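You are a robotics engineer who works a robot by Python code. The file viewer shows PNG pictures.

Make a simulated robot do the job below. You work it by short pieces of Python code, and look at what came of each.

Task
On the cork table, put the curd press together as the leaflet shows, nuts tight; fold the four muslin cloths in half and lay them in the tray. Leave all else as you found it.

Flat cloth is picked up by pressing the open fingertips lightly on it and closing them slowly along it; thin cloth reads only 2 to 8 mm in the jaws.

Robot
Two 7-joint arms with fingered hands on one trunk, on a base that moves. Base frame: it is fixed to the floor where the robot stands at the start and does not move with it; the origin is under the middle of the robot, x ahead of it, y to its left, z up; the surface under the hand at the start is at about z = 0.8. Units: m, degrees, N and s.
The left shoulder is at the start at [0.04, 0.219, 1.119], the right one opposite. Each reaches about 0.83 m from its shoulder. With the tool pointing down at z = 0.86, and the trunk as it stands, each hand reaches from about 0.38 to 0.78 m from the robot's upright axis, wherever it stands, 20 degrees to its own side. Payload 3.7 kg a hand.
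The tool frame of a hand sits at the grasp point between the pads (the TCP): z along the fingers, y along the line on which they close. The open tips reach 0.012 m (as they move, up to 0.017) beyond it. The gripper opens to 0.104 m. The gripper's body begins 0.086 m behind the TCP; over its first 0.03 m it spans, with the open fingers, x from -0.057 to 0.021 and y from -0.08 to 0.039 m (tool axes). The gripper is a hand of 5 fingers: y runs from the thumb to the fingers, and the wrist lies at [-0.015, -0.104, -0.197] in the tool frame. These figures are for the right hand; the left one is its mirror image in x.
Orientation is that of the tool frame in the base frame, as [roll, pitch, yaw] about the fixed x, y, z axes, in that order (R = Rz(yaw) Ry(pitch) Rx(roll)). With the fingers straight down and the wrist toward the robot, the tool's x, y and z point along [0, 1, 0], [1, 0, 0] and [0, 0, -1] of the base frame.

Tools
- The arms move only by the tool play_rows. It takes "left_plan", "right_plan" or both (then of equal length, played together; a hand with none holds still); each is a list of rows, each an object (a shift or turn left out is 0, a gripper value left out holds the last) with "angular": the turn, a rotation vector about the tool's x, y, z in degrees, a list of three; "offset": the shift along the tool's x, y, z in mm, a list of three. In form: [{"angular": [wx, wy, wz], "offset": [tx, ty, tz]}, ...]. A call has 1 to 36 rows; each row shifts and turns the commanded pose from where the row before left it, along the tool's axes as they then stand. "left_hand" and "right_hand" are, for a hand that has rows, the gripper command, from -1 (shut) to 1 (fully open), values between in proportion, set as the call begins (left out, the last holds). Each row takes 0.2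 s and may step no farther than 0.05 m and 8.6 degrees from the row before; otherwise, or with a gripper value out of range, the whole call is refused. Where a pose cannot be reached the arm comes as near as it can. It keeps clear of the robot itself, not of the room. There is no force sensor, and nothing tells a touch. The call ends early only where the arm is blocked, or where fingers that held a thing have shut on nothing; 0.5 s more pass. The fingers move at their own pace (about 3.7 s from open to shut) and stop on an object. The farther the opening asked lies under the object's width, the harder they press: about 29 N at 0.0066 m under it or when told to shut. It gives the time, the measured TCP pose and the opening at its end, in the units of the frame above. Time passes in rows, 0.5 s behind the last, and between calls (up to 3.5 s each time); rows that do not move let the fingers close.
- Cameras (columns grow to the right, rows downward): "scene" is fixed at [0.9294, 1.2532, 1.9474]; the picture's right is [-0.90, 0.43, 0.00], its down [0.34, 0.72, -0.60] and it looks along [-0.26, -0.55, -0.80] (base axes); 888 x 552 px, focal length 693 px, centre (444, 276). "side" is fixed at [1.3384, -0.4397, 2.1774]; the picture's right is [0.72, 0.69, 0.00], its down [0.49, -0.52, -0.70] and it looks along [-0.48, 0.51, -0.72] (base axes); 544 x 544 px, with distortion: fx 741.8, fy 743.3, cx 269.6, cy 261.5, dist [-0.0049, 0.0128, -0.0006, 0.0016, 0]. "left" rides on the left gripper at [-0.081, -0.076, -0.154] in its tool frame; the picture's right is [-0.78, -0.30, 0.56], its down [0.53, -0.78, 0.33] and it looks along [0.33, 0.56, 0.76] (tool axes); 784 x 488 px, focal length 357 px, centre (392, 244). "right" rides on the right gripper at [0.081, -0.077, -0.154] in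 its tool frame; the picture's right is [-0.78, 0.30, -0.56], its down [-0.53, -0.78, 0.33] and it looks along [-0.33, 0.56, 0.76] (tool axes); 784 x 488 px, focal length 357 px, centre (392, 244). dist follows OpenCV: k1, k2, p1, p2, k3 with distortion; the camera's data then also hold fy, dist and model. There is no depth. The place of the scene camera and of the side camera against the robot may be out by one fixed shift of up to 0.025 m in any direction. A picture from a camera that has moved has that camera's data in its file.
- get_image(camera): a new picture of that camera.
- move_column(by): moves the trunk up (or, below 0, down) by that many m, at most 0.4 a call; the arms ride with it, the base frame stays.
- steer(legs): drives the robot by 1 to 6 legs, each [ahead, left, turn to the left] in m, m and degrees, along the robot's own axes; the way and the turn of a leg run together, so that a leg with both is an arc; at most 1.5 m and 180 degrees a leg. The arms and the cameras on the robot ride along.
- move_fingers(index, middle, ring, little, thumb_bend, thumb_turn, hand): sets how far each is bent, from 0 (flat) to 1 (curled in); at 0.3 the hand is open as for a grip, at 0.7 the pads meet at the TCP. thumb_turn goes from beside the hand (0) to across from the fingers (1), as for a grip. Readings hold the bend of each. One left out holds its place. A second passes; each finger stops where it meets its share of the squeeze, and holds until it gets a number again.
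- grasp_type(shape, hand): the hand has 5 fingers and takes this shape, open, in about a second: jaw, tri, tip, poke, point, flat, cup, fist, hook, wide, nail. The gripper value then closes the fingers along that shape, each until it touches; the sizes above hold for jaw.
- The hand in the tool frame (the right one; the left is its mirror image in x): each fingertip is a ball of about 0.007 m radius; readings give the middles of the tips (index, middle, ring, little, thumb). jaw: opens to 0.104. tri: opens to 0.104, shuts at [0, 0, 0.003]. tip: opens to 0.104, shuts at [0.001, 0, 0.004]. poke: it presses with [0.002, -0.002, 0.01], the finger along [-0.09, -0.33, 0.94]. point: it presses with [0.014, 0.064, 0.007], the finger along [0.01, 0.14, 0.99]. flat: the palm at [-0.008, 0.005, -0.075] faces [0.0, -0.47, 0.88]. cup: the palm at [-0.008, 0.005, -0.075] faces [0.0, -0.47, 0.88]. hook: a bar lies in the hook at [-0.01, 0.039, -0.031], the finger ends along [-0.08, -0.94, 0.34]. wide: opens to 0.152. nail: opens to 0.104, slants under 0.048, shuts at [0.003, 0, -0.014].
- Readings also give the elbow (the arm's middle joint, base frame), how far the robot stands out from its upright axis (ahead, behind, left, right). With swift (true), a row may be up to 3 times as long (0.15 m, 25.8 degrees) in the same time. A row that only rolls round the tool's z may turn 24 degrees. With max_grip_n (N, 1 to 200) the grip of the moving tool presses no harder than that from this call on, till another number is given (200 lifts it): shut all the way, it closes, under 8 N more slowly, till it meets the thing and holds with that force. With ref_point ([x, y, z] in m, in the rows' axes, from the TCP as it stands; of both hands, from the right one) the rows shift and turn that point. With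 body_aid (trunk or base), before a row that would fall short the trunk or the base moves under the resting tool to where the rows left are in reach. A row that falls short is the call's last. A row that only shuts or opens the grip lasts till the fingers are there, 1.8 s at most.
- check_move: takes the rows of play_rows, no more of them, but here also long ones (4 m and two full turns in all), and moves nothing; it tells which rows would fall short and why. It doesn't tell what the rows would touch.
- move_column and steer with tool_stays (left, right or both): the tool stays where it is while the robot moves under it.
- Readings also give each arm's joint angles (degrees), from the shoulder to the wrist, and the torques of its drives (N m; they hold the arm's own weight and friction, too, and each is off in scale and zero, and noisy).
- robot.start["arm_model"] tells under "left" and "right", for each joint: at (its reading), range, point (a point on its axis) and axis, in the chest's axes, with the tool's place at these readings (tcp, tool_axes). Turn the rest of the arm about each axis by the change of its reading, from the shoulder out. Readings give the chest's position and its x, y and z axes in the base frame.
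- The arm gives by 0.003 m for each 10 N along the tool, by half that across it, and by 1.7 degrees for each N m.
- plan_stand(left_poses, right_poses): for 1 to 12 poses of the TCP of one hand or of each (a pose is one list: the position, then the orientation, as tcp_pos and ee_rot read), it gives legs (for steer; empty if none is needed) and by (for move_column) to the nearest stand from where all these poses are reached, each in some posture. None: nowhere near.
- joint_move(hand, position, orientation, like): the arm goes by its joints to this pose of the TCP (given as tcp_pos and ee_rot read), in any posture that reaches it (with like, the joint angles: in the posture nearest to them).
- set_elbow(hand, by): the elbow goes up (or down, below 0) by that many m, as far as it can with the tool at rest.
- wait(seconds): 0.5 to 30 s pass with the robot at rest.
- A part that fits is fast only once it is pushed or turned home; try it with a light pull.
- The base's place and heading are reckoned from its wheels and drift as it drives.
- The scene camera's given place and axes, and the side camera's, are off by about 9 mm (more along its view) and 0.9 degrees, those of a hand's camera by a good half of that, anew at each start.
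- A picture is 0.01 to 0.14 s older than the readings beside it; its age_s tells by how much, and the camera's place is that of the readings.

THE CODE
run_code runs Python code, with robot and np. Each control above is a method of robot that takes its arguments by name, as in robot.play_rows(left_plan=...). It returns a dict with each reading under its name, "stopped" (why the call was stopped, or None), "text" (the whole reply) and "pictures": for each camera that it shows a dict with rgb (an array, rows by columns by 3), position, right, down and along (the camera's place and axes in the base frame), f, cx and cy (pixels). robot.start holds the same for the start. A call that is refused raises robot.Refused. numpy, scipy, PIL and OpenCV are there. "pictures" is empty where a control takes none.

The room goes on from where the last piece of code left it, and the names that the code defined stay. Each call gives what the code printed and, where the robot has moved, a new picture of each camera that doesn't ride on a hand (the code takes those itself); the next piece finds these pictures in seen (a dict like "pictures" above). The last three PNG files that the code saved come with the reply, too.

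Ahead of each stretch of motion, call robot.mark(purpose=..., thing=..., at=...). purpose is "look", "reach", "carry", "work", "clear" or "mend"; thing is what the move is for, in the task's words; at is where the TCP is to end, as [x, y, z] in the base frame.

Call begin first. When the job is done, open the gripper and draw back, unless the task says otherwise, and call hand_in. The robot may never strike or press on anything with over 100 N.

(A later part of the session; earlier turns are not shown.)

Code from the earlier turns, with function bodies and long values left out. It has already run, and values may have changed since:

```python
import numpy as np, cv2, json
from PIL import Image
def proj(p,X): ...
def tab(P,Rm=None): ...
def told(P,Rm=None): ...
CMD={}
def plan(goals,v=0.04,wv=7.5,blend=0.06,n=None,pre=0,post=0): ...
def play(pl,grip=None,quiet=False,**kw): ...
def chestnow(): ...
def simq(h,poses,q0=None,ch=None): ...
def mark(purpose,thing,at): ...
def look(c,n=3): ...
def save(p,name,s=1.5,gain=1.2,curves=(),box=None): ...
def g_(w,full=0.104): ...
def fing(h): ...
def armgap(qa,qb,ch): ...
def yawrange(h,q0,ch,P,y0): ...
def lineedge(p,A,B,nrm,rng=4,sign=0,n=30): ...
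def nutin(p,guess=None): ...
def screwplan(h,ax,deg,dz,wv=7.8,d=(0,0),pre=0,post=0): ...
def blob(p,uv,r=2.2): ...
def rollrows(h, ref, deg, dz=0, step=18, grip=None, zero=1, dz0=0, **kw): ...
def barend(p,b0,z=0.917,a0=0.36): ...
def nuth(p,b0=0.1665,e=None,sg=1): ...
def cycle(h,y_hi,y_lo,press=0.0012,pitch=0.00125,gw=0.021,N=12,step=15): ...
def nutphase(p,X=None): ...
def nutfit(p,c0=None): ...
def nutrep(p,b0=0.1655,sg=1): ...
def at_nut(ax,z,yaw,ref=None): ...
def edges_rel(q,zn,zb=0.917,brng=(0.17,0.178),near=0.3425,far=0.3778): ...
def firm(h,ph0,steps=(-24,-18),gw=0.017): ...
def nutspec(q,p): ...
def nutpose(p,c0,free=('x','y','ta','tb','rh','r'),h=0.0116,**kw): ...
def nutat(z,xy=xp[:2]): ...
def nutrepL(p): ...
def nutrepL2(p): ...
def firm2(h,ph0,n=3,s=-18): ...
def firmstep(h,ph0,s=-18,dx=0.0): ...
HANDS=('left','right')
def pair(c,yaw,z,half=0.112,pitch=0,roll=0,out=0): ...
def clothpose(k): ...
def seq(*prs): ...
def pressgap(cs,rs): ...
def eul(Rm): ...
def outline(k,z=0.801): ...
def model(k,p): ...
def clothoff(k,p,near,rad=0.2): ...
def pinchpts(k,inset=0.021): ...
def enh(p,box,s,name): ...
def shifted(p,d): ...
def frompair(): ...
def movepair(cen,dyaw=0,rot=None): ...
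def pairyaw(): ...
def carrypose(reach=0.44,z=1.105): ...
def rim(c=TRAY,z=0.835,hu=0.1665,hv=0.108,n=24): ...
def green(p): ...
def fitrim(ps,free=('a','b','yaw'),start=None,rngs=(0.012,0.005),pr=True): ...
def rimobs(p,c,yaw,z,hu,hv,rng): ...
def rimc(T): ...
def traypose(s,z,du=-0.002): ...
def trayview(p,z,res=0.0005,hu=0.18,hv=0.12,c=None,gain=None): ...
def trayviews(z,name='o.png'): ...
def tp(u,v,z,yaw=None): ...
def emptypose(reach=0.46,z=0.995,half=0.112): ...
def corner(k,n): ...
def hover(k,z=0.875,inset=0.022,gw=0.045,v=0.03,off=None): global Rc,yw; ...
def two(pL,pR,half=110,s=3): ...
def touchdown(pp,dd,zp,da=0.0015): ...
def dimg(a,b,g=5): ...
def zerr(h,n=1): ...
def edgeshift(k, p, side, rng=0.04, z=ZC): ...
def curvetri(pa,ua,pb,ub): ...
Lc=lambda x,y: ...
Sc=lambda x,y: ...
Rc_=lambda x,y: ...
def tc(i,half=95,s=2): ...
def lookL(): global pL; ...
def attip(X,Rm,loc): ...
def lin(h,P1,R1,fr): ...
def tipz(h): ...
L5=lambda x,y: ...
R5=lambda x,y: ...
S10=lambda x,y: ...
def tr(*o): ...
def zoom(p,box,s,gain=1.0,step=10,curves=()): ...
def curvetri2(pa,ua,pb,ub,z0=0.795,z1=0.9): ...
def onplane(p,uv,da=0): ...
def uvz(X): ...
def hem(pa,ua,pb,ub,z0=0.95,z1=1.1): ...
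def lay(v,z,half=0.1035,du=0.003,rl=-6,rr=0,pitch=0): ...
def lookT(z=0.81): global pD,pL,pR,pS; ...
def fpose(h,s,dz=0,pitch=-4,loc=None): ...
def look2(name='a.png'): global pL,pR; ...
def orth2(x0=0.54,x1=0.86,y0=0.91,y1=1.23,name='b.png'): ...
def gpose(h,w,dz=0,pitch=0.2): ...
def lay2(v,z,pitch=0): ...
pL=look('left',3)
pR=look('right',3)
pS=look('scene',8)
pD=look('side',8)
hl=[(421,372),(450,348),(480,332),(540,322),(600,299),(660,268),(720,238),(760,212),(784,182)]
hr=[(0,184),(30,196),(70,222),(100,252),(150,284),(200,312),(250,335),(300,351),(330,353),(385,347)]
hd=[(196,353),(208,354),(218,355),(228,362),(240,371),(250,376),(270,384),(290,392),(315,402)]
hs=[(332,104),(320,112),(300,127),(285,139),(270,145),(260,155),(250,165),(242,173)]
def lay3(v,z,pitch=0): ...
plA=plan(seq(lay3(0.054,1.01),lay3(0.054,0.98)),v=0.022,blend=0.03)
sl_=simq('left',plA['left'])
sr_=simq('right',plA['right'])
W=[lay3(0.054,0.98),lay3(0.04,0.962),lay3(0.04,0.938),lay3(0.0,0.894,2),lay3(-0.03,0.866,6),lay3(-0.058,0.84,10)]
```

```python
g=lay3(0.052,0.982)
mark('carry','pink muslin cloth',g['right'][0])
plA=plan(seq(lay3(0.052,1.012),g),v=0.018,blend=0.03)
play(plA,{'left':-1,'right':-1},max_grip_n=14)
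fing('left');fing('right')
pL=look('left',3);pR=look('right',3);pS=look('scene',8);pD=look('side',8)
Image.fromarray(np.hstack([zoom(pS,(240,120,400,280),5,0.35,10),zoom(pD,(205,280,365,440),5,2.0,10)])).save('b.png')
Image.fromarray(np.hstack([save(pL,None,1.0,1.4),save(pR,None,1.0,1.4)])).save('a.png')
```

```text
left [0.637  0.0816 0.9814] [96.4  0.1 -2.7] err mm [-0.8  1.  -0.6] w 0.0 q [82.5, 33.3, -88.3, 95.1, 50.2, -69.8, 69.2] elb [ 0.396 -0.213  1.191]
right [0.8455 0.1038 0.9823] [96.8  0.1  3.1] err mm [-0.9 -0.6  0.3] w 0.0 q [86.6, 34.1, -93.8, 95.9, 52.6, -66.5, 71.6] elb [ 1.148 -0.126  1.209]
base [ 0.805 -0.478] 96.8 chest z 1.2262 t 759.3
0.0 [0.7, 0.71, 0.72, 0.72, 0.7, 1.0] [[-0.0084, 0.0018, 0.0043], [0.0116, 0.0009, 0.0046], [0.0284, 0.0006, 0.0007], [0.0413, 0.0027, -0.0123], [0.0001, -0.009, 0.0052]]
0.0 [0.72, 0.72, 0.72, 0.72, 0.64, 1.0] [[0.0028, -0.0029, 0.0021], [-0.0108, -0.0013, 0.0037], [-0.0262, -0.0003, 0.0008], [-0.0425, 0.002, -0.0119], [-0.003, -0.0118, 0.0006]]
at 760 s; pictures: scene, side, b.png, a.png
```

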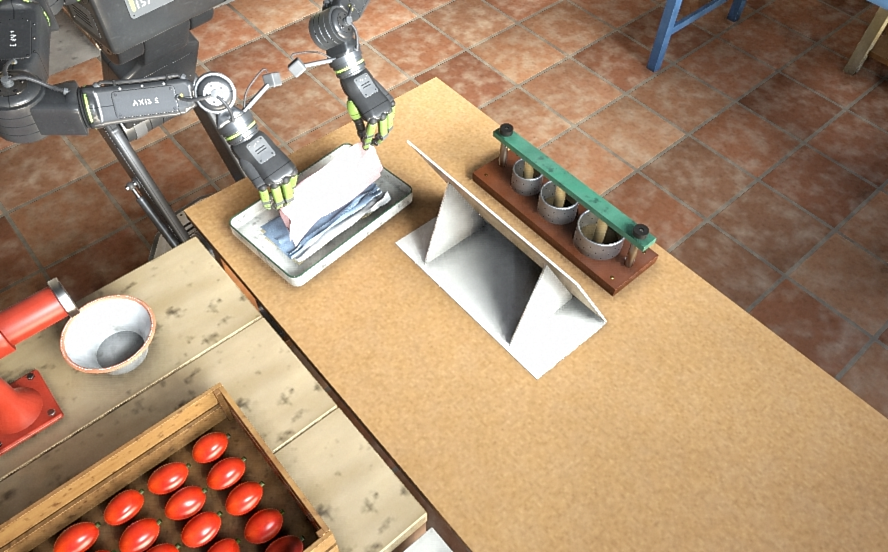

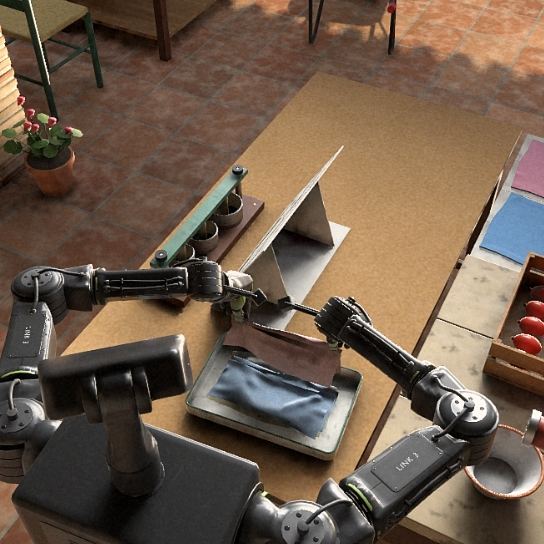

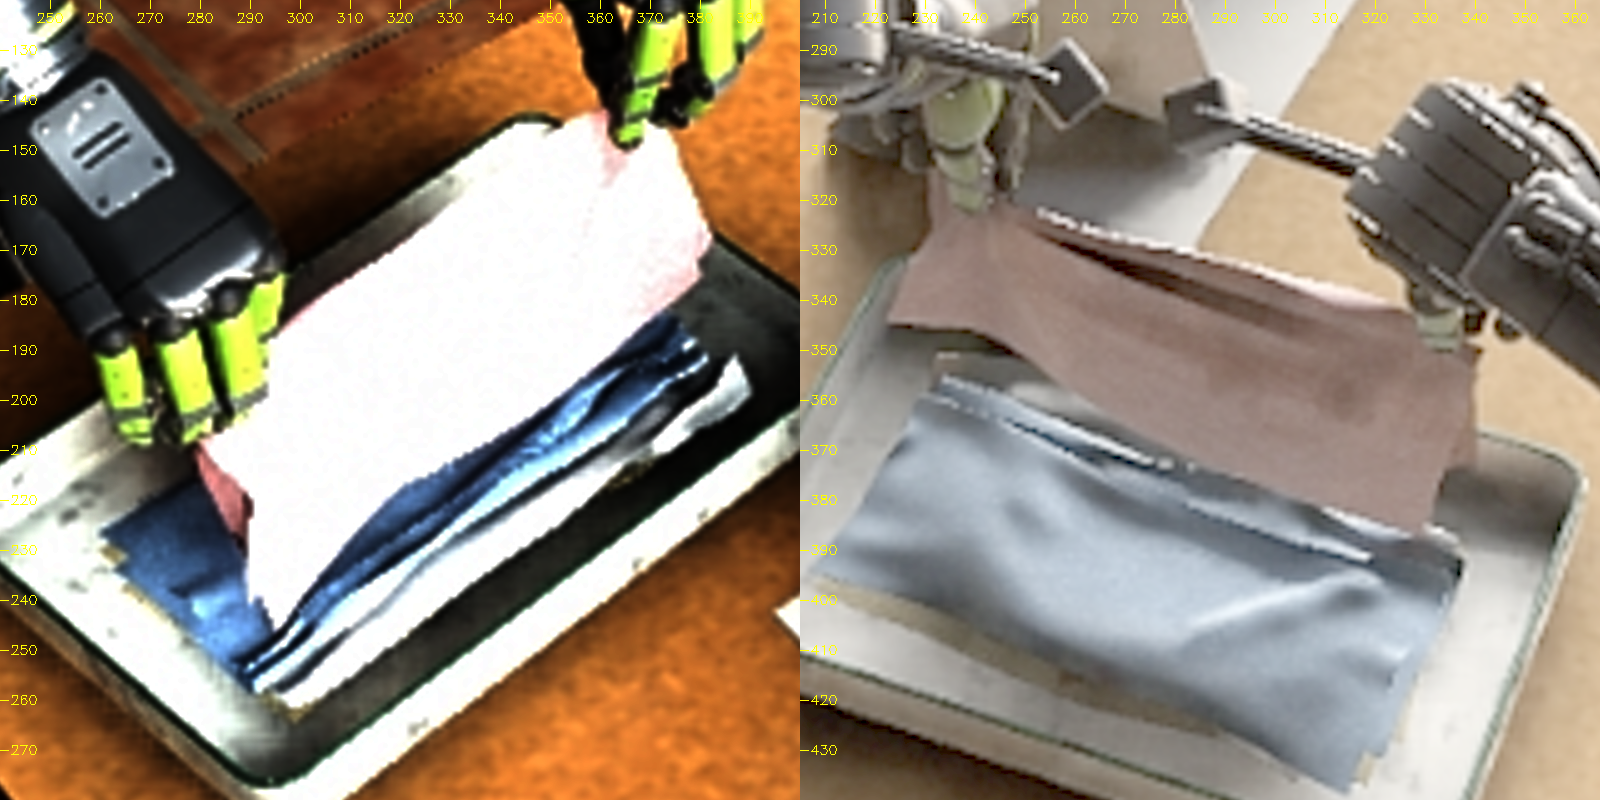

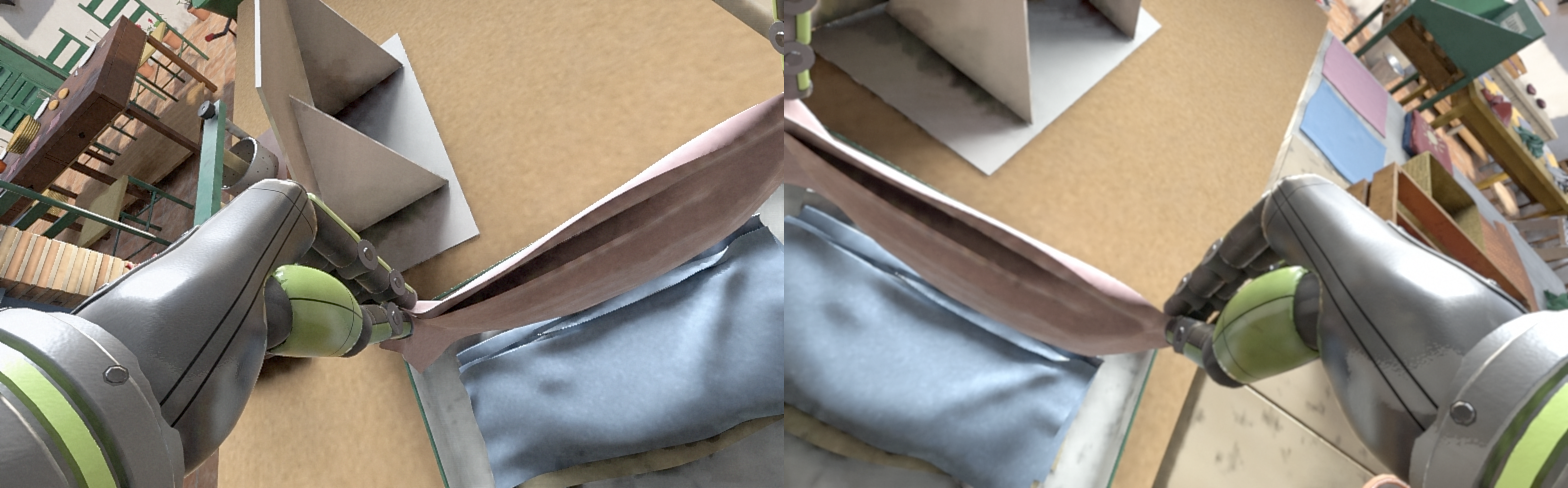

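```python
pD=look('side',24);pR=look('right',10);pS=look('scene',10)
def enh(p,box,s,lo=None,hi=None,ch=0):
    im=np.asarray(p['rgb']).astype(np.float32)[box[1]:box[3],box[0]:box[2]]
    g=im.mean(2) if ch is None else im[...,ch]
    lo=np.percentile(g,3) if lo is None else lo; hi=np.percentile(g,97) if hi is None else hi
    g=np.clip((cv2.resize(g,None,fx=s,fy=s,interpolation=cv2.INTER_CUBIC)-lo)/(hi-lo),0,1)*255
    return np.repeat(g[...,None],3,2).astype(np.uint8)
print(np.asarray(pD['rgb'])[365,320],np.asarray(pR['rgb'])[330,300],np.asarray(pS['rgb'])[235,297])
d0=np.asarray(pD['rgb'])[365,320].mean(); r0=np.asarray(pR['rgb'])[330,300].mean()
A=enh(pD,(270,325,350,395),10,d0-16,d0+16,None);B=enh(pR,(220,240,400,380),5,r0-25,r0+25,None)
C=enh(pS,(275,195,345,265),10,215,256,1)
Image.fromarray(np.hstack([A,B])).save('a.png');Image.fromarray(C).save('b.png')
X,e=tr((pS,(295,249)),(pD,(329,388)));print(uvz(X),e,proj(pR,X))
X,e=tr((pS,(287,229)),(pD,(340,373)));print(uvz(X),e,proj(pR,X))
```

```text
[104  77  68] [77 57 51] [255 254 255]
[0.115 0.047 0.827] [0.0023, 0.0023] [[307.8524693  355.47799784]]
[0.129 0.047 0.895] [0.0047, 0.0047] [[355.34538414 351.3696667 ]]
at 760 s; pictures: a.png, b.png
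```

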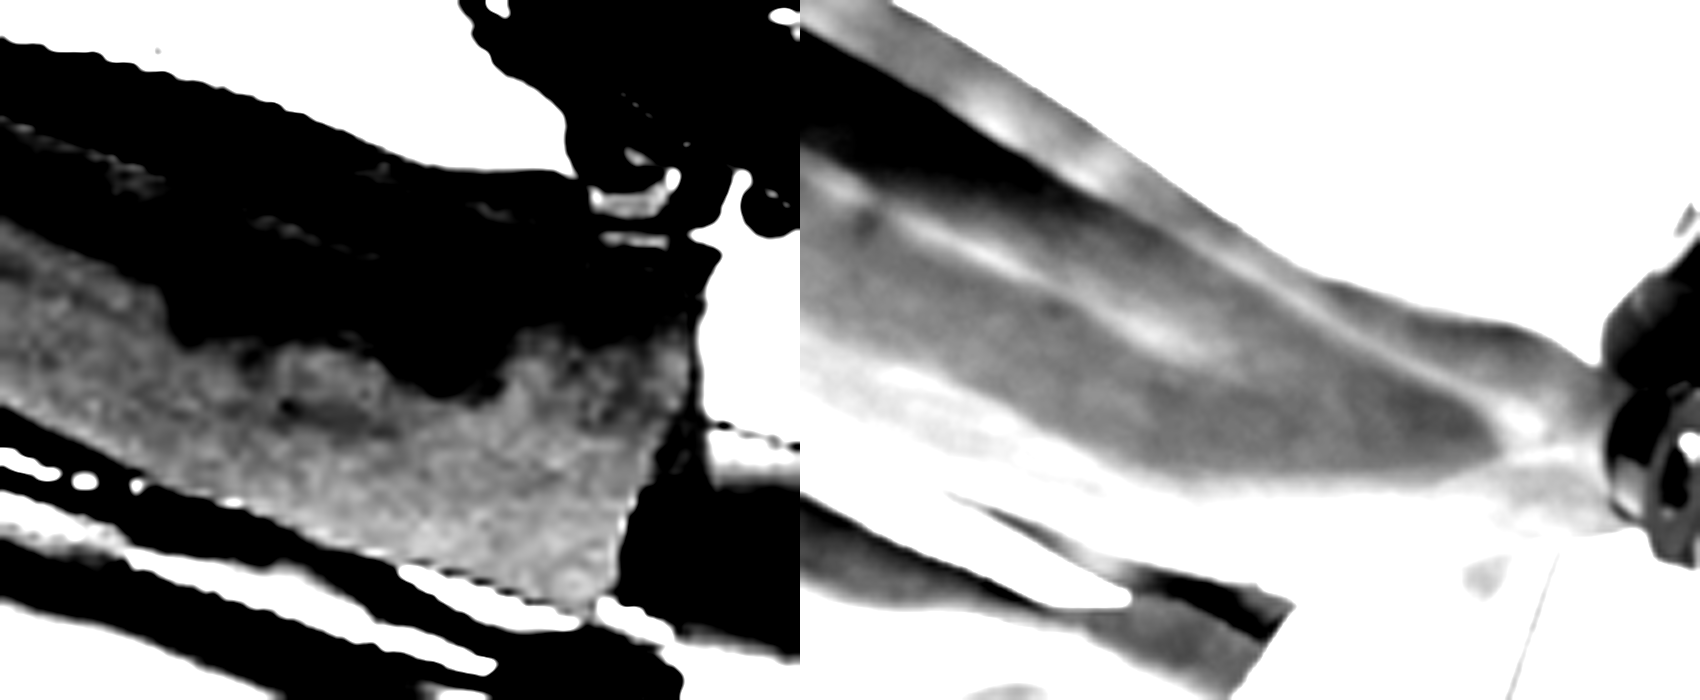

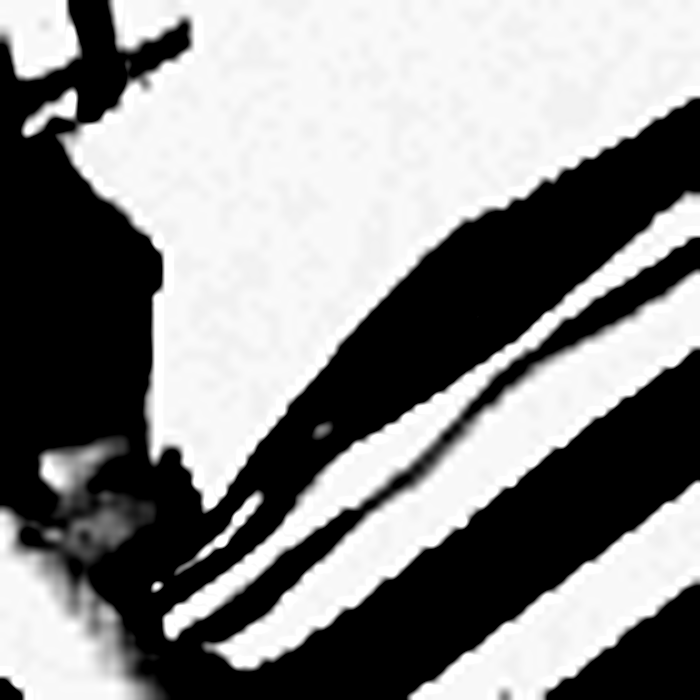

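```python
g=lay3(0.039,0.936)
mark('carry','pink muslin cloth',g['right'][0])
plA=plan(seq(lay3(0.05,0.976),lay3(0.041,0.962),g),v=0.007,blend=0.008)
print(len(plA['left']))
play(plA,{'left':-1,'right':-1},max_grip_n=14)
fing('left');fing('right')
def lookP():
    global pL,pR,pS,pD
    pL=look('left',3);pR=look('right',3);pS=look('scene',8);pD=look('side',8)
    Image.fromarray(np.hstack([zoom(pS,(240,130,400,290),5,0.35,10),zoom(pD,(195,290,355,450),5,2.0,10)])).save('b.png')
    Image.fromarray(np.hstack([zoom(pL,(360,100,784,488),2,1.6,20),zoom(pR,(0,100,424,488),2,1.6,20)])).save('a.png')
lookP()
```

```text
9
left [0.6382 0.0684 0.9355] [96.3  0.1 -2.6] err mm [-1.   0.7 -0.5] w 0.0 q [77.9, 33.7, -91.0, 96.3, 44.4, -66.7, 73.3] elb [ 0.394 -0.218  1.171]
right [0.8469 0.0912 0.9358] [96.8  0.1  3.1] err mm [-1.  -0.3 -0.2] w 0.0 q [81.8, 34.4, -96.3, 97.0, 46.2, -63.7, 76.0] elb [ 1.149 -0.13   1.187]
base [ 0.805 -0.478] 96.8 chest z 1.228 t 761.6
0.0 [0.7, 0.71, 0.72, 0.72, 0.7, 1.0] [[-0.0084, 0.0018, 0.0043], [0.0116, 0.0009, 0.0046], [0.0284, 0.0006, 0.0007], [0.0413, 0.0027, -0.0123], [0.0001, -0.009, 0.0052]]
0.0 [0.72, 0.72, 0.72, 0.72, 0.64, 1.0] [[0.0028, -0.0029, 0.0021], [-0.0108, -0.0013, 0.0037], [-0.0262, -0.0003, 0.0008], [-0.0425, 0.002, -0.0119], [-0.003, -0.0118, 0.0006]]
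at 762 s; pictures: scene, side, b.png, a.png
```

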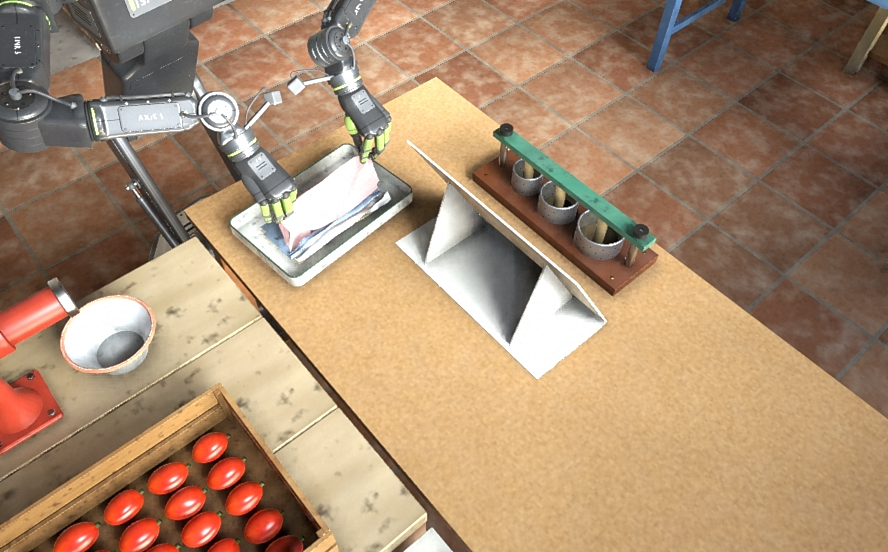

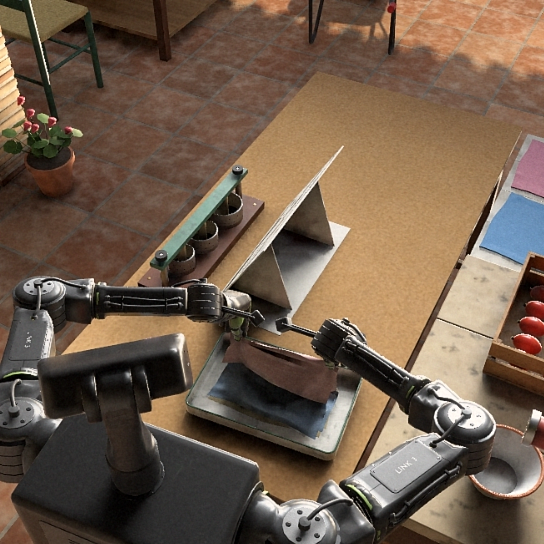

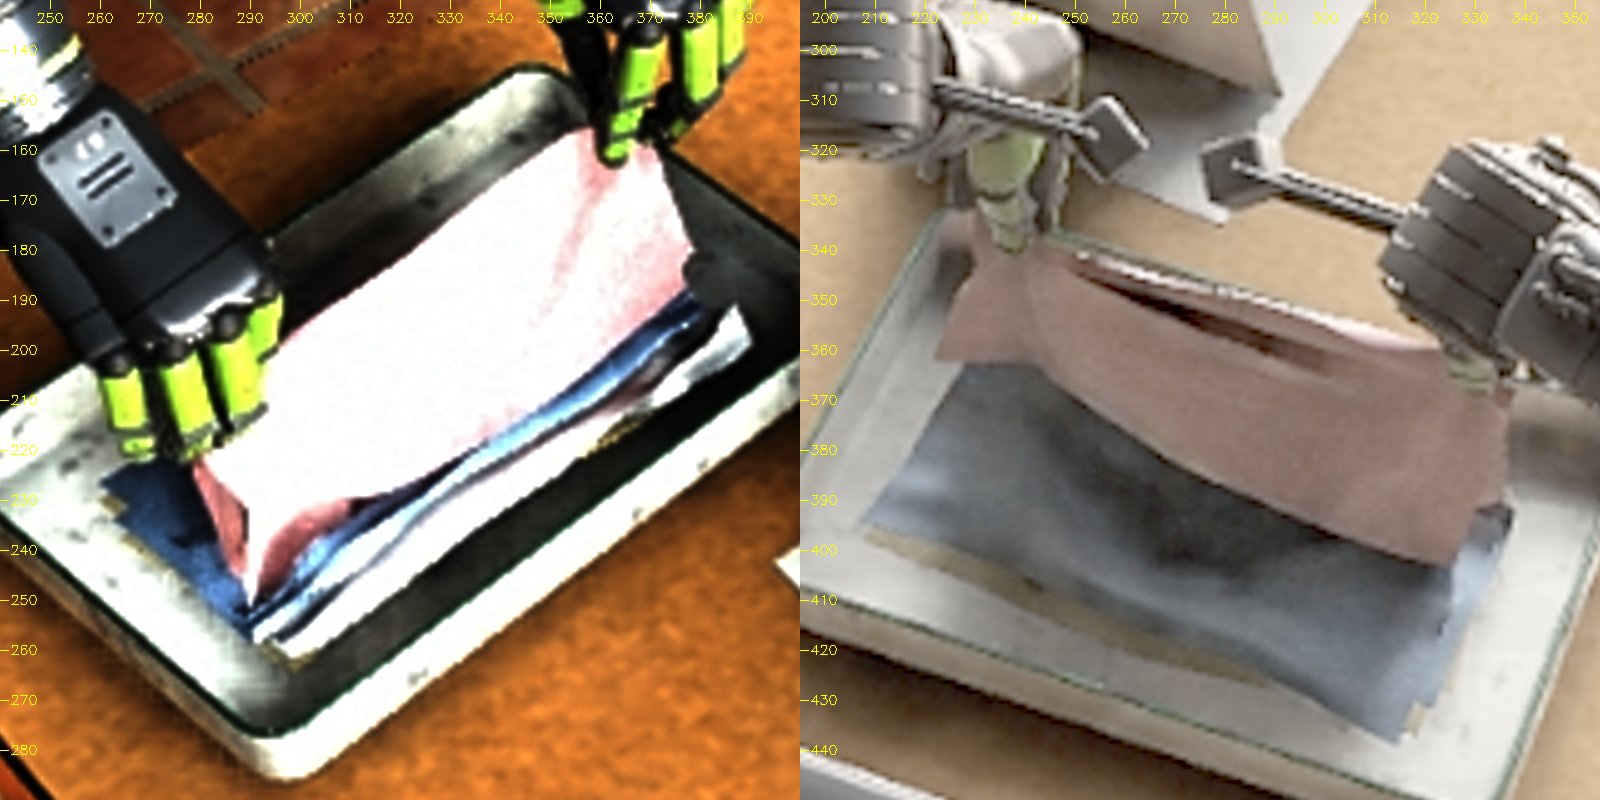

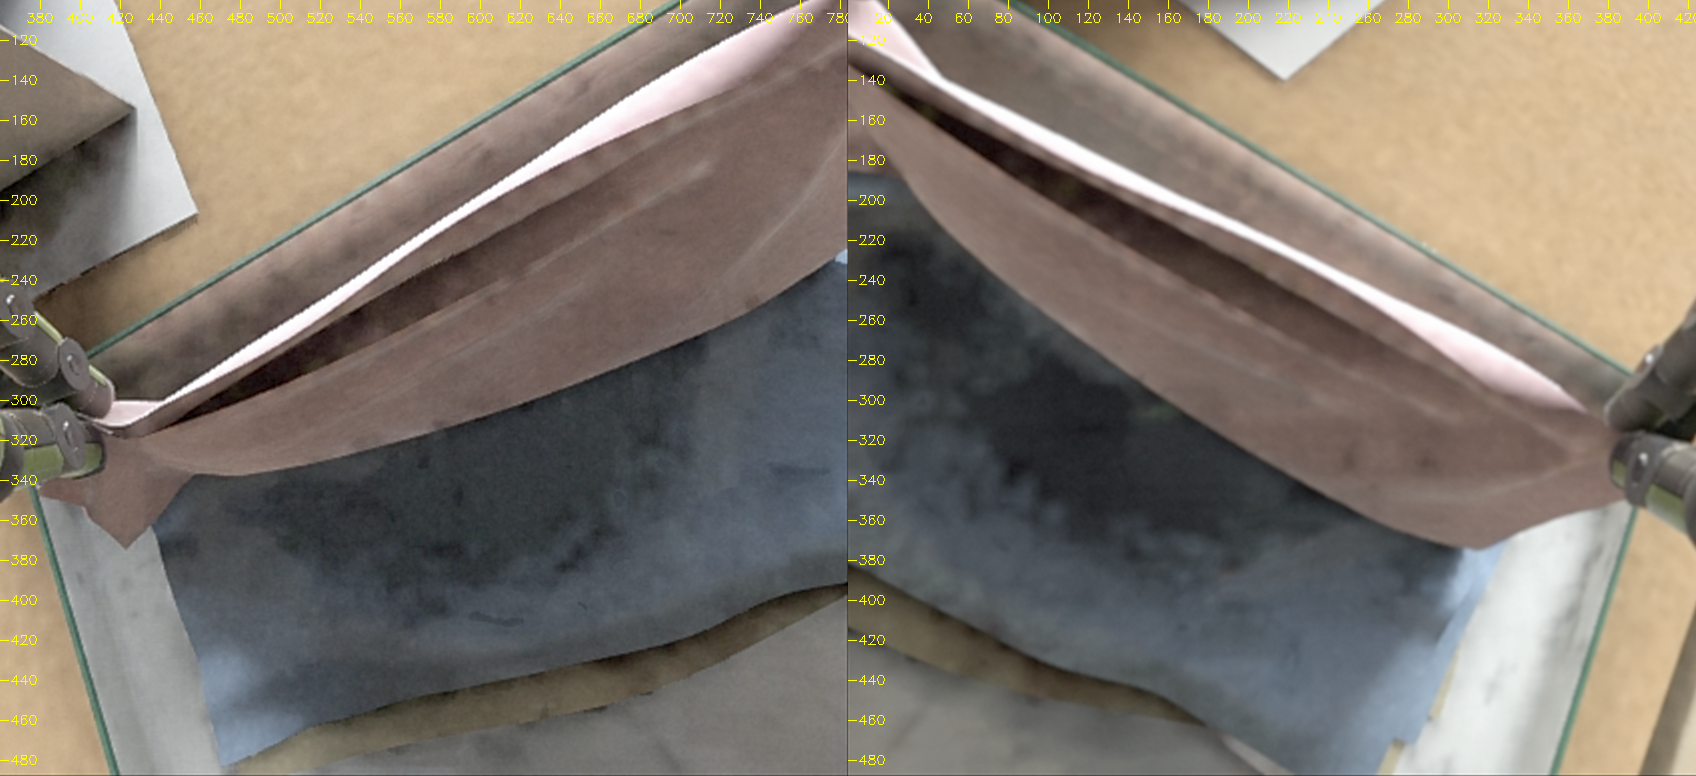

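```python
g=lay3(-0.054,0.844,10)
mark('carry','pink muslin cloth',g['right'][0])
plA=plan(seq(lay3(0.031,0.923),lay3(0.003,0.894,2),lay3(-0.026,0.867,6),g),v=0.010,blend=0.01)
print(len(plA['left']))
play(plA,{'left':-1,'right':-1},max_grip_n=14)
fing('left');fing('right')
lookP(); trayviews(0.825,'o.png')
```

```text
16
left [ 0.6484 -0.0243  0.8439] [96.5  9.9 -2.9] err mm [-1.4  0.4 -0.1] w 0.0 q [60.8, 38.9, -97.7, 113.0, 9.1, -70.8, 95.1] elb [ 0.375 -0.264  1.101]
right [ 0.8572 -0.0016  0.8439] [96.4 10.   3.1] err mm [-1.2 -0.7 -0.1] w 0.0 q [65.0, 38.9, -102.9, 113.4, 9.7, -70.0, 99.2] elb [ 1.175 -0.164  1.116]
base [ 0.805 -0.478] 96.8 chest z 1.2286 t 765.2
0.0 [0.7, 0.71, 0.72, 0.72, 0.7, 1.0] [[-0.0084, 0.0018, 0.0043], [0.0116, 0.0009, 0.0046], [0.0284, 0.0006, 0.0007], [0.0413, 0.0027, -0.0123], [0.0001, -0.009, 0.0052]]
0.0 [0.72, 0.72, 0.72, 0.72, 0.64, 1.0] [[0.0026, -0.0026, 0.0016], [-0.0108, -0.0013, 0.0037], [-0.0262, -0.0003, 0.0008], [-0.0425, 0.002, -0.0119], [-0.0031, -0.0117, 0.0021]]
at 765 s; pictures: scene, side, b.png, a.png, o.png
```

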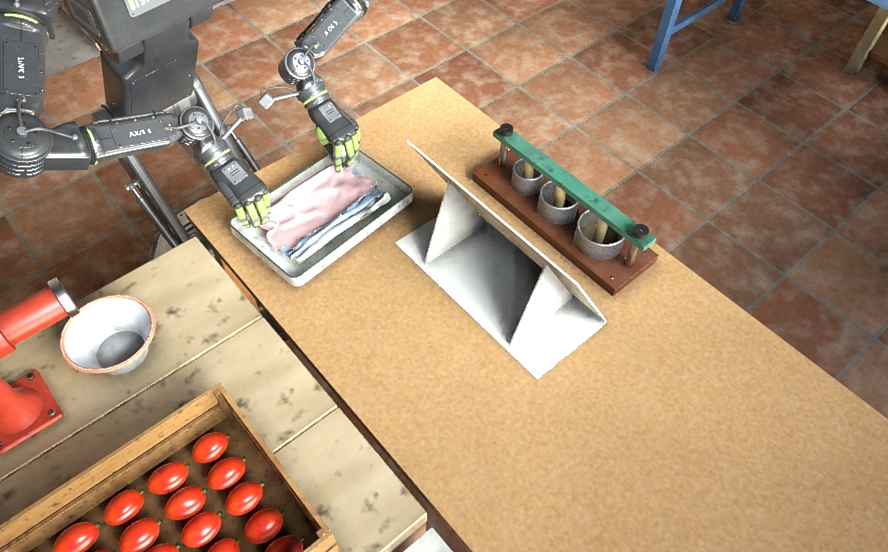

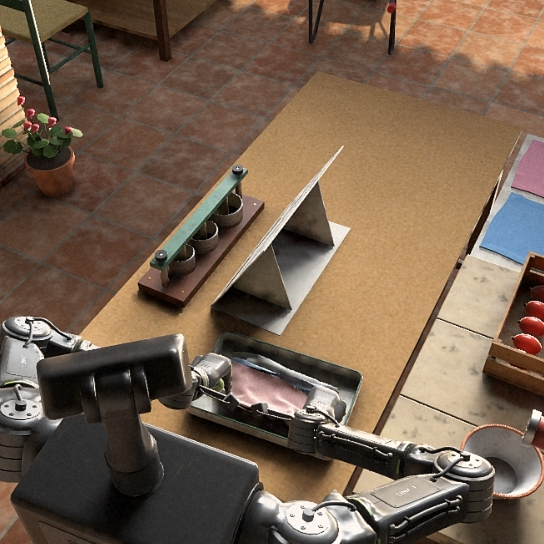

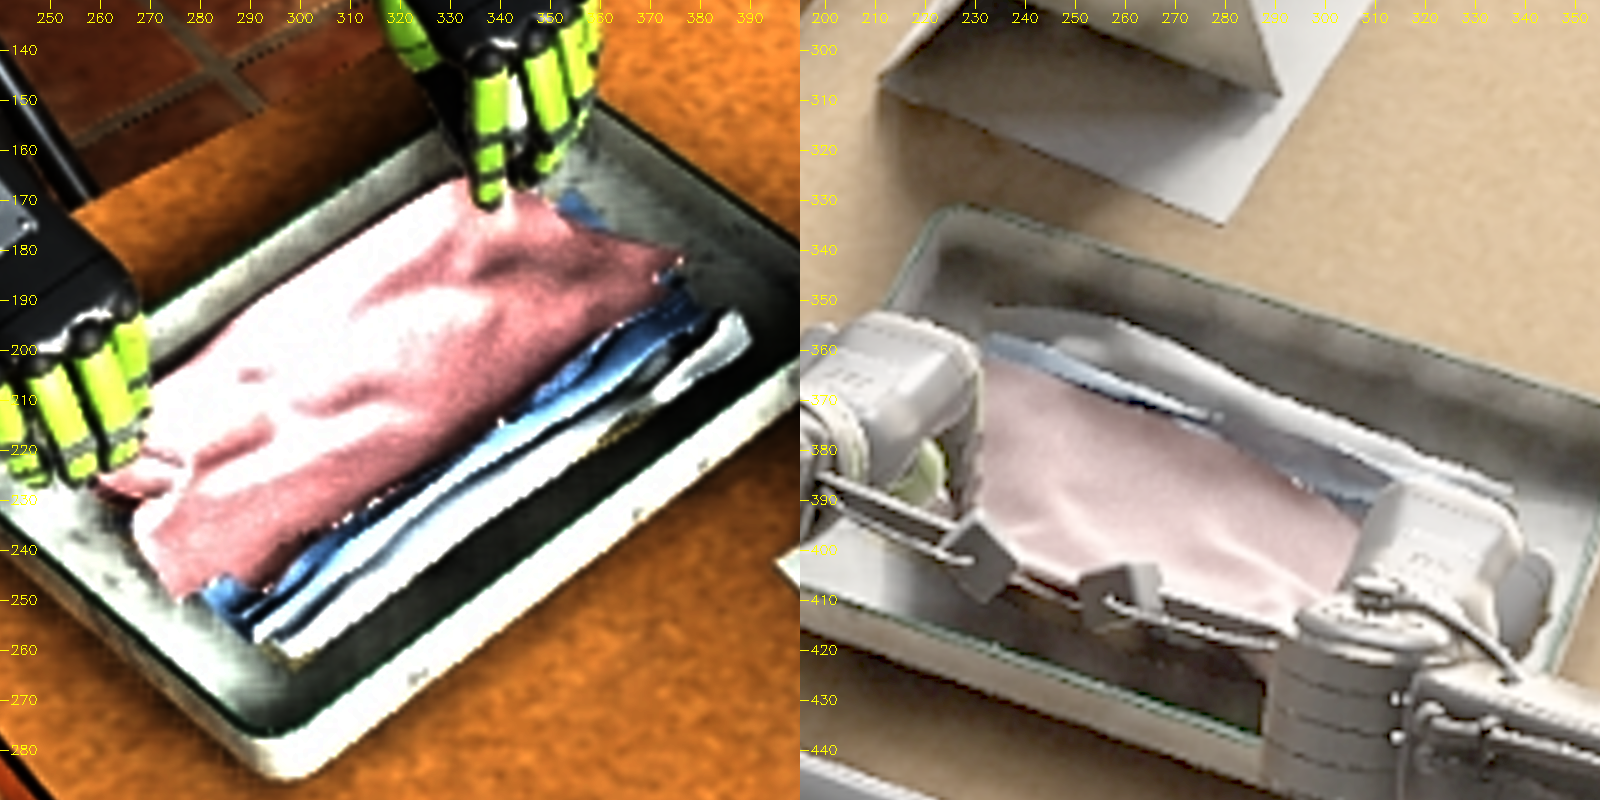

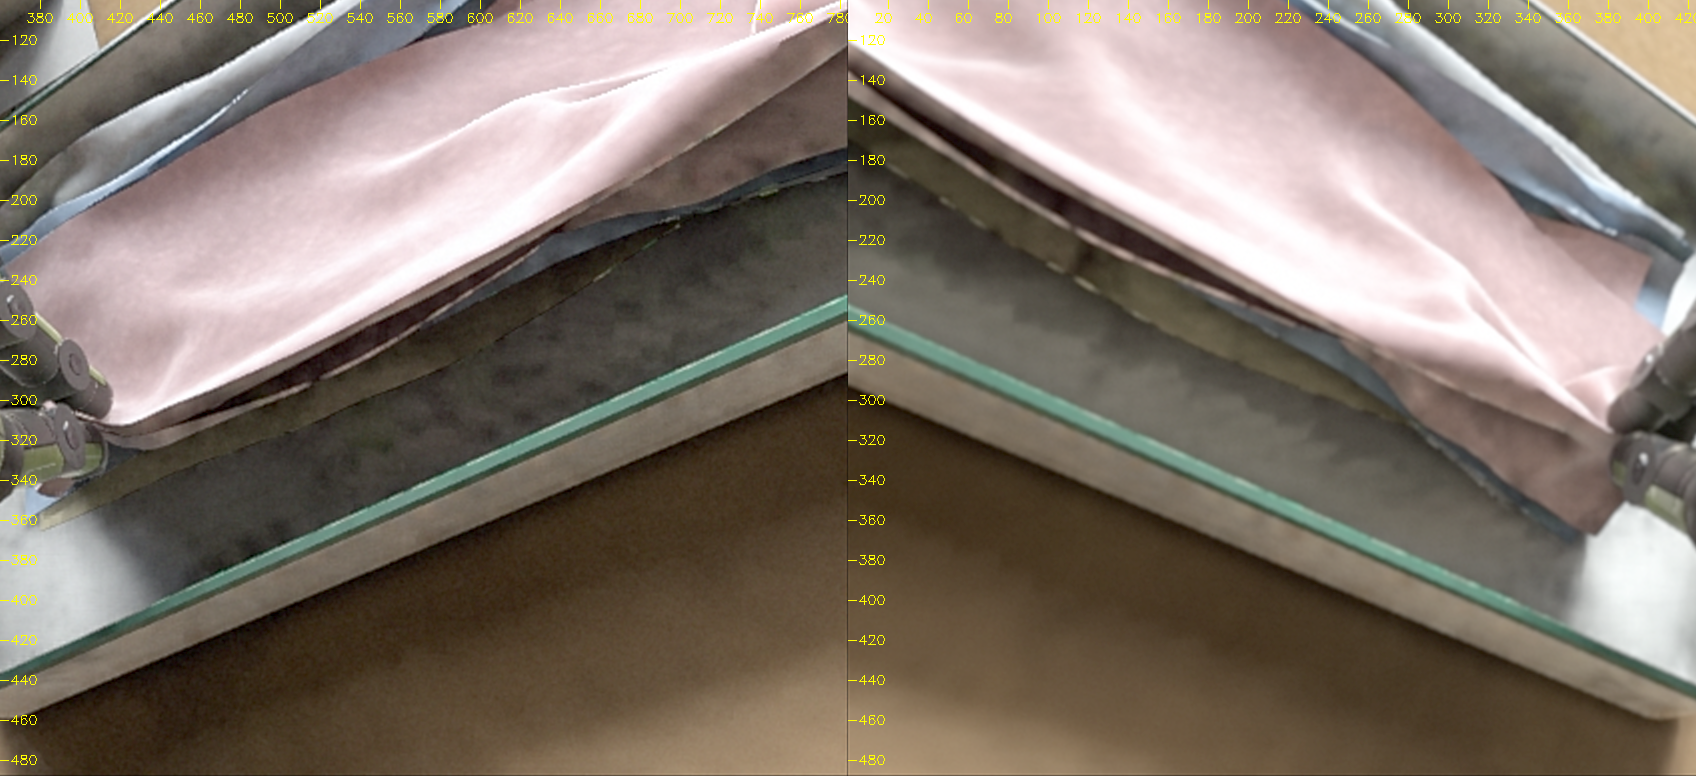

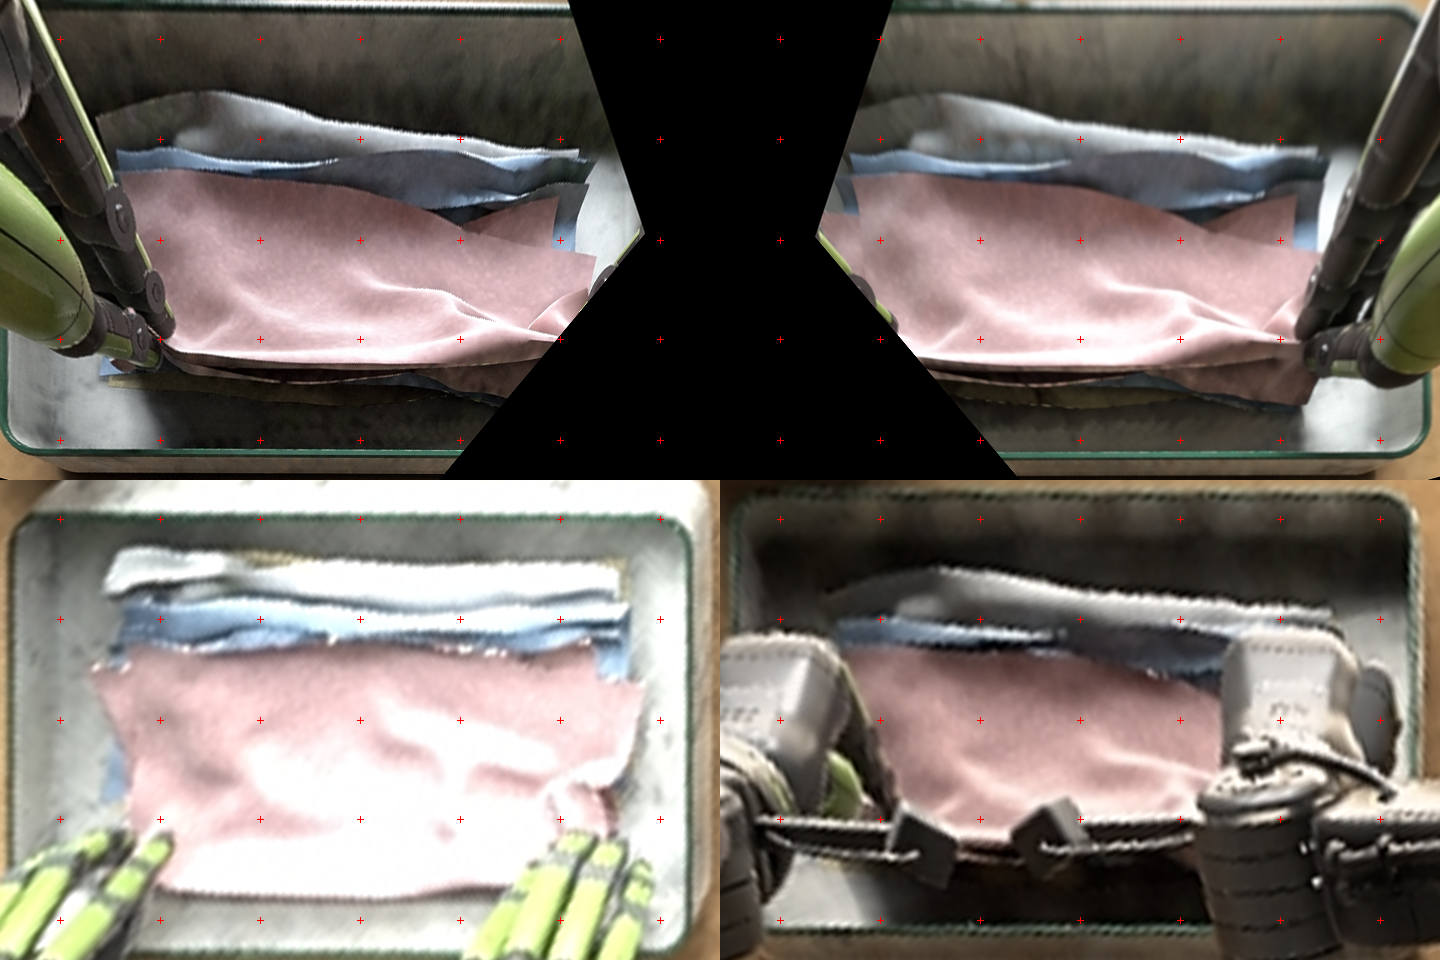

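```python
def l4(vl,vr,z,pitch,half=0.105):
    a_=lay(vl,z,half=half,du=0.005,rl=-3,rr=3,pitch=pitch);b_=lay(vr,z,half=half,du=0.005,rl=-3,rr=3,pitch=pitch)
    return {'left':a_['left'],'right':b_['right']}
first=[l4(-0.055,-0.053,0.840,10),l4(-0.057,-0.052,0.838,10),l4(-0.059,-0.052,0.838,10),l4(-0.060,-0.052,0.839,10)]
saved=dict(CMD)
for h in HANDS: CMD[h]=told(*first[-1][h])
rest=plan(seq(l4(-0.063,-0.054,0.875,8),l4(-0.035,-0.035,0.97,0,0.112)),v=0.014,blend=0.015)
CMD.update(saved)
pl={h:[told(*w[h]) for w in first]+rest[h] for h in HANDS}
print(len(pl['left']),min(o[2] for o in simq('left',pl['left'])))
mark('clear','pink muslin cloth',tab(*pl['right'][-1])[0])
play(pl,{'left':g_(0.03),'right':g_(0.03)})
lookP(); trayviews(0.82,'o.png')
```

```text
16 0.13452733364178823
left [ 0.6398 -0.006   0.9698] [96.5  0.1 -2.7] err mm [-0.9  0.7 -0.2] w 0.0302 q [78.8, 41.0, -88.8, 115.9, 43.6, -77.3, 80.5] elb [ 0.363 -0.242  1.181]
right [0.8625 0.0176 0.9708] [96.4  0.1  3.1] err mm [-0.7 -1.2  0.8] w 0.0288 q [83.0, 41.8, -93.7, 116.5, 45.0, -74.7, 83.1] elb [ 1.185 -0.147  1.198]
base [ 0.805 -0.478] 96.8 chest z 1.2285 t 768.9
at 769 s; pictures: scene, side, b.png, a.png, o.png
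```

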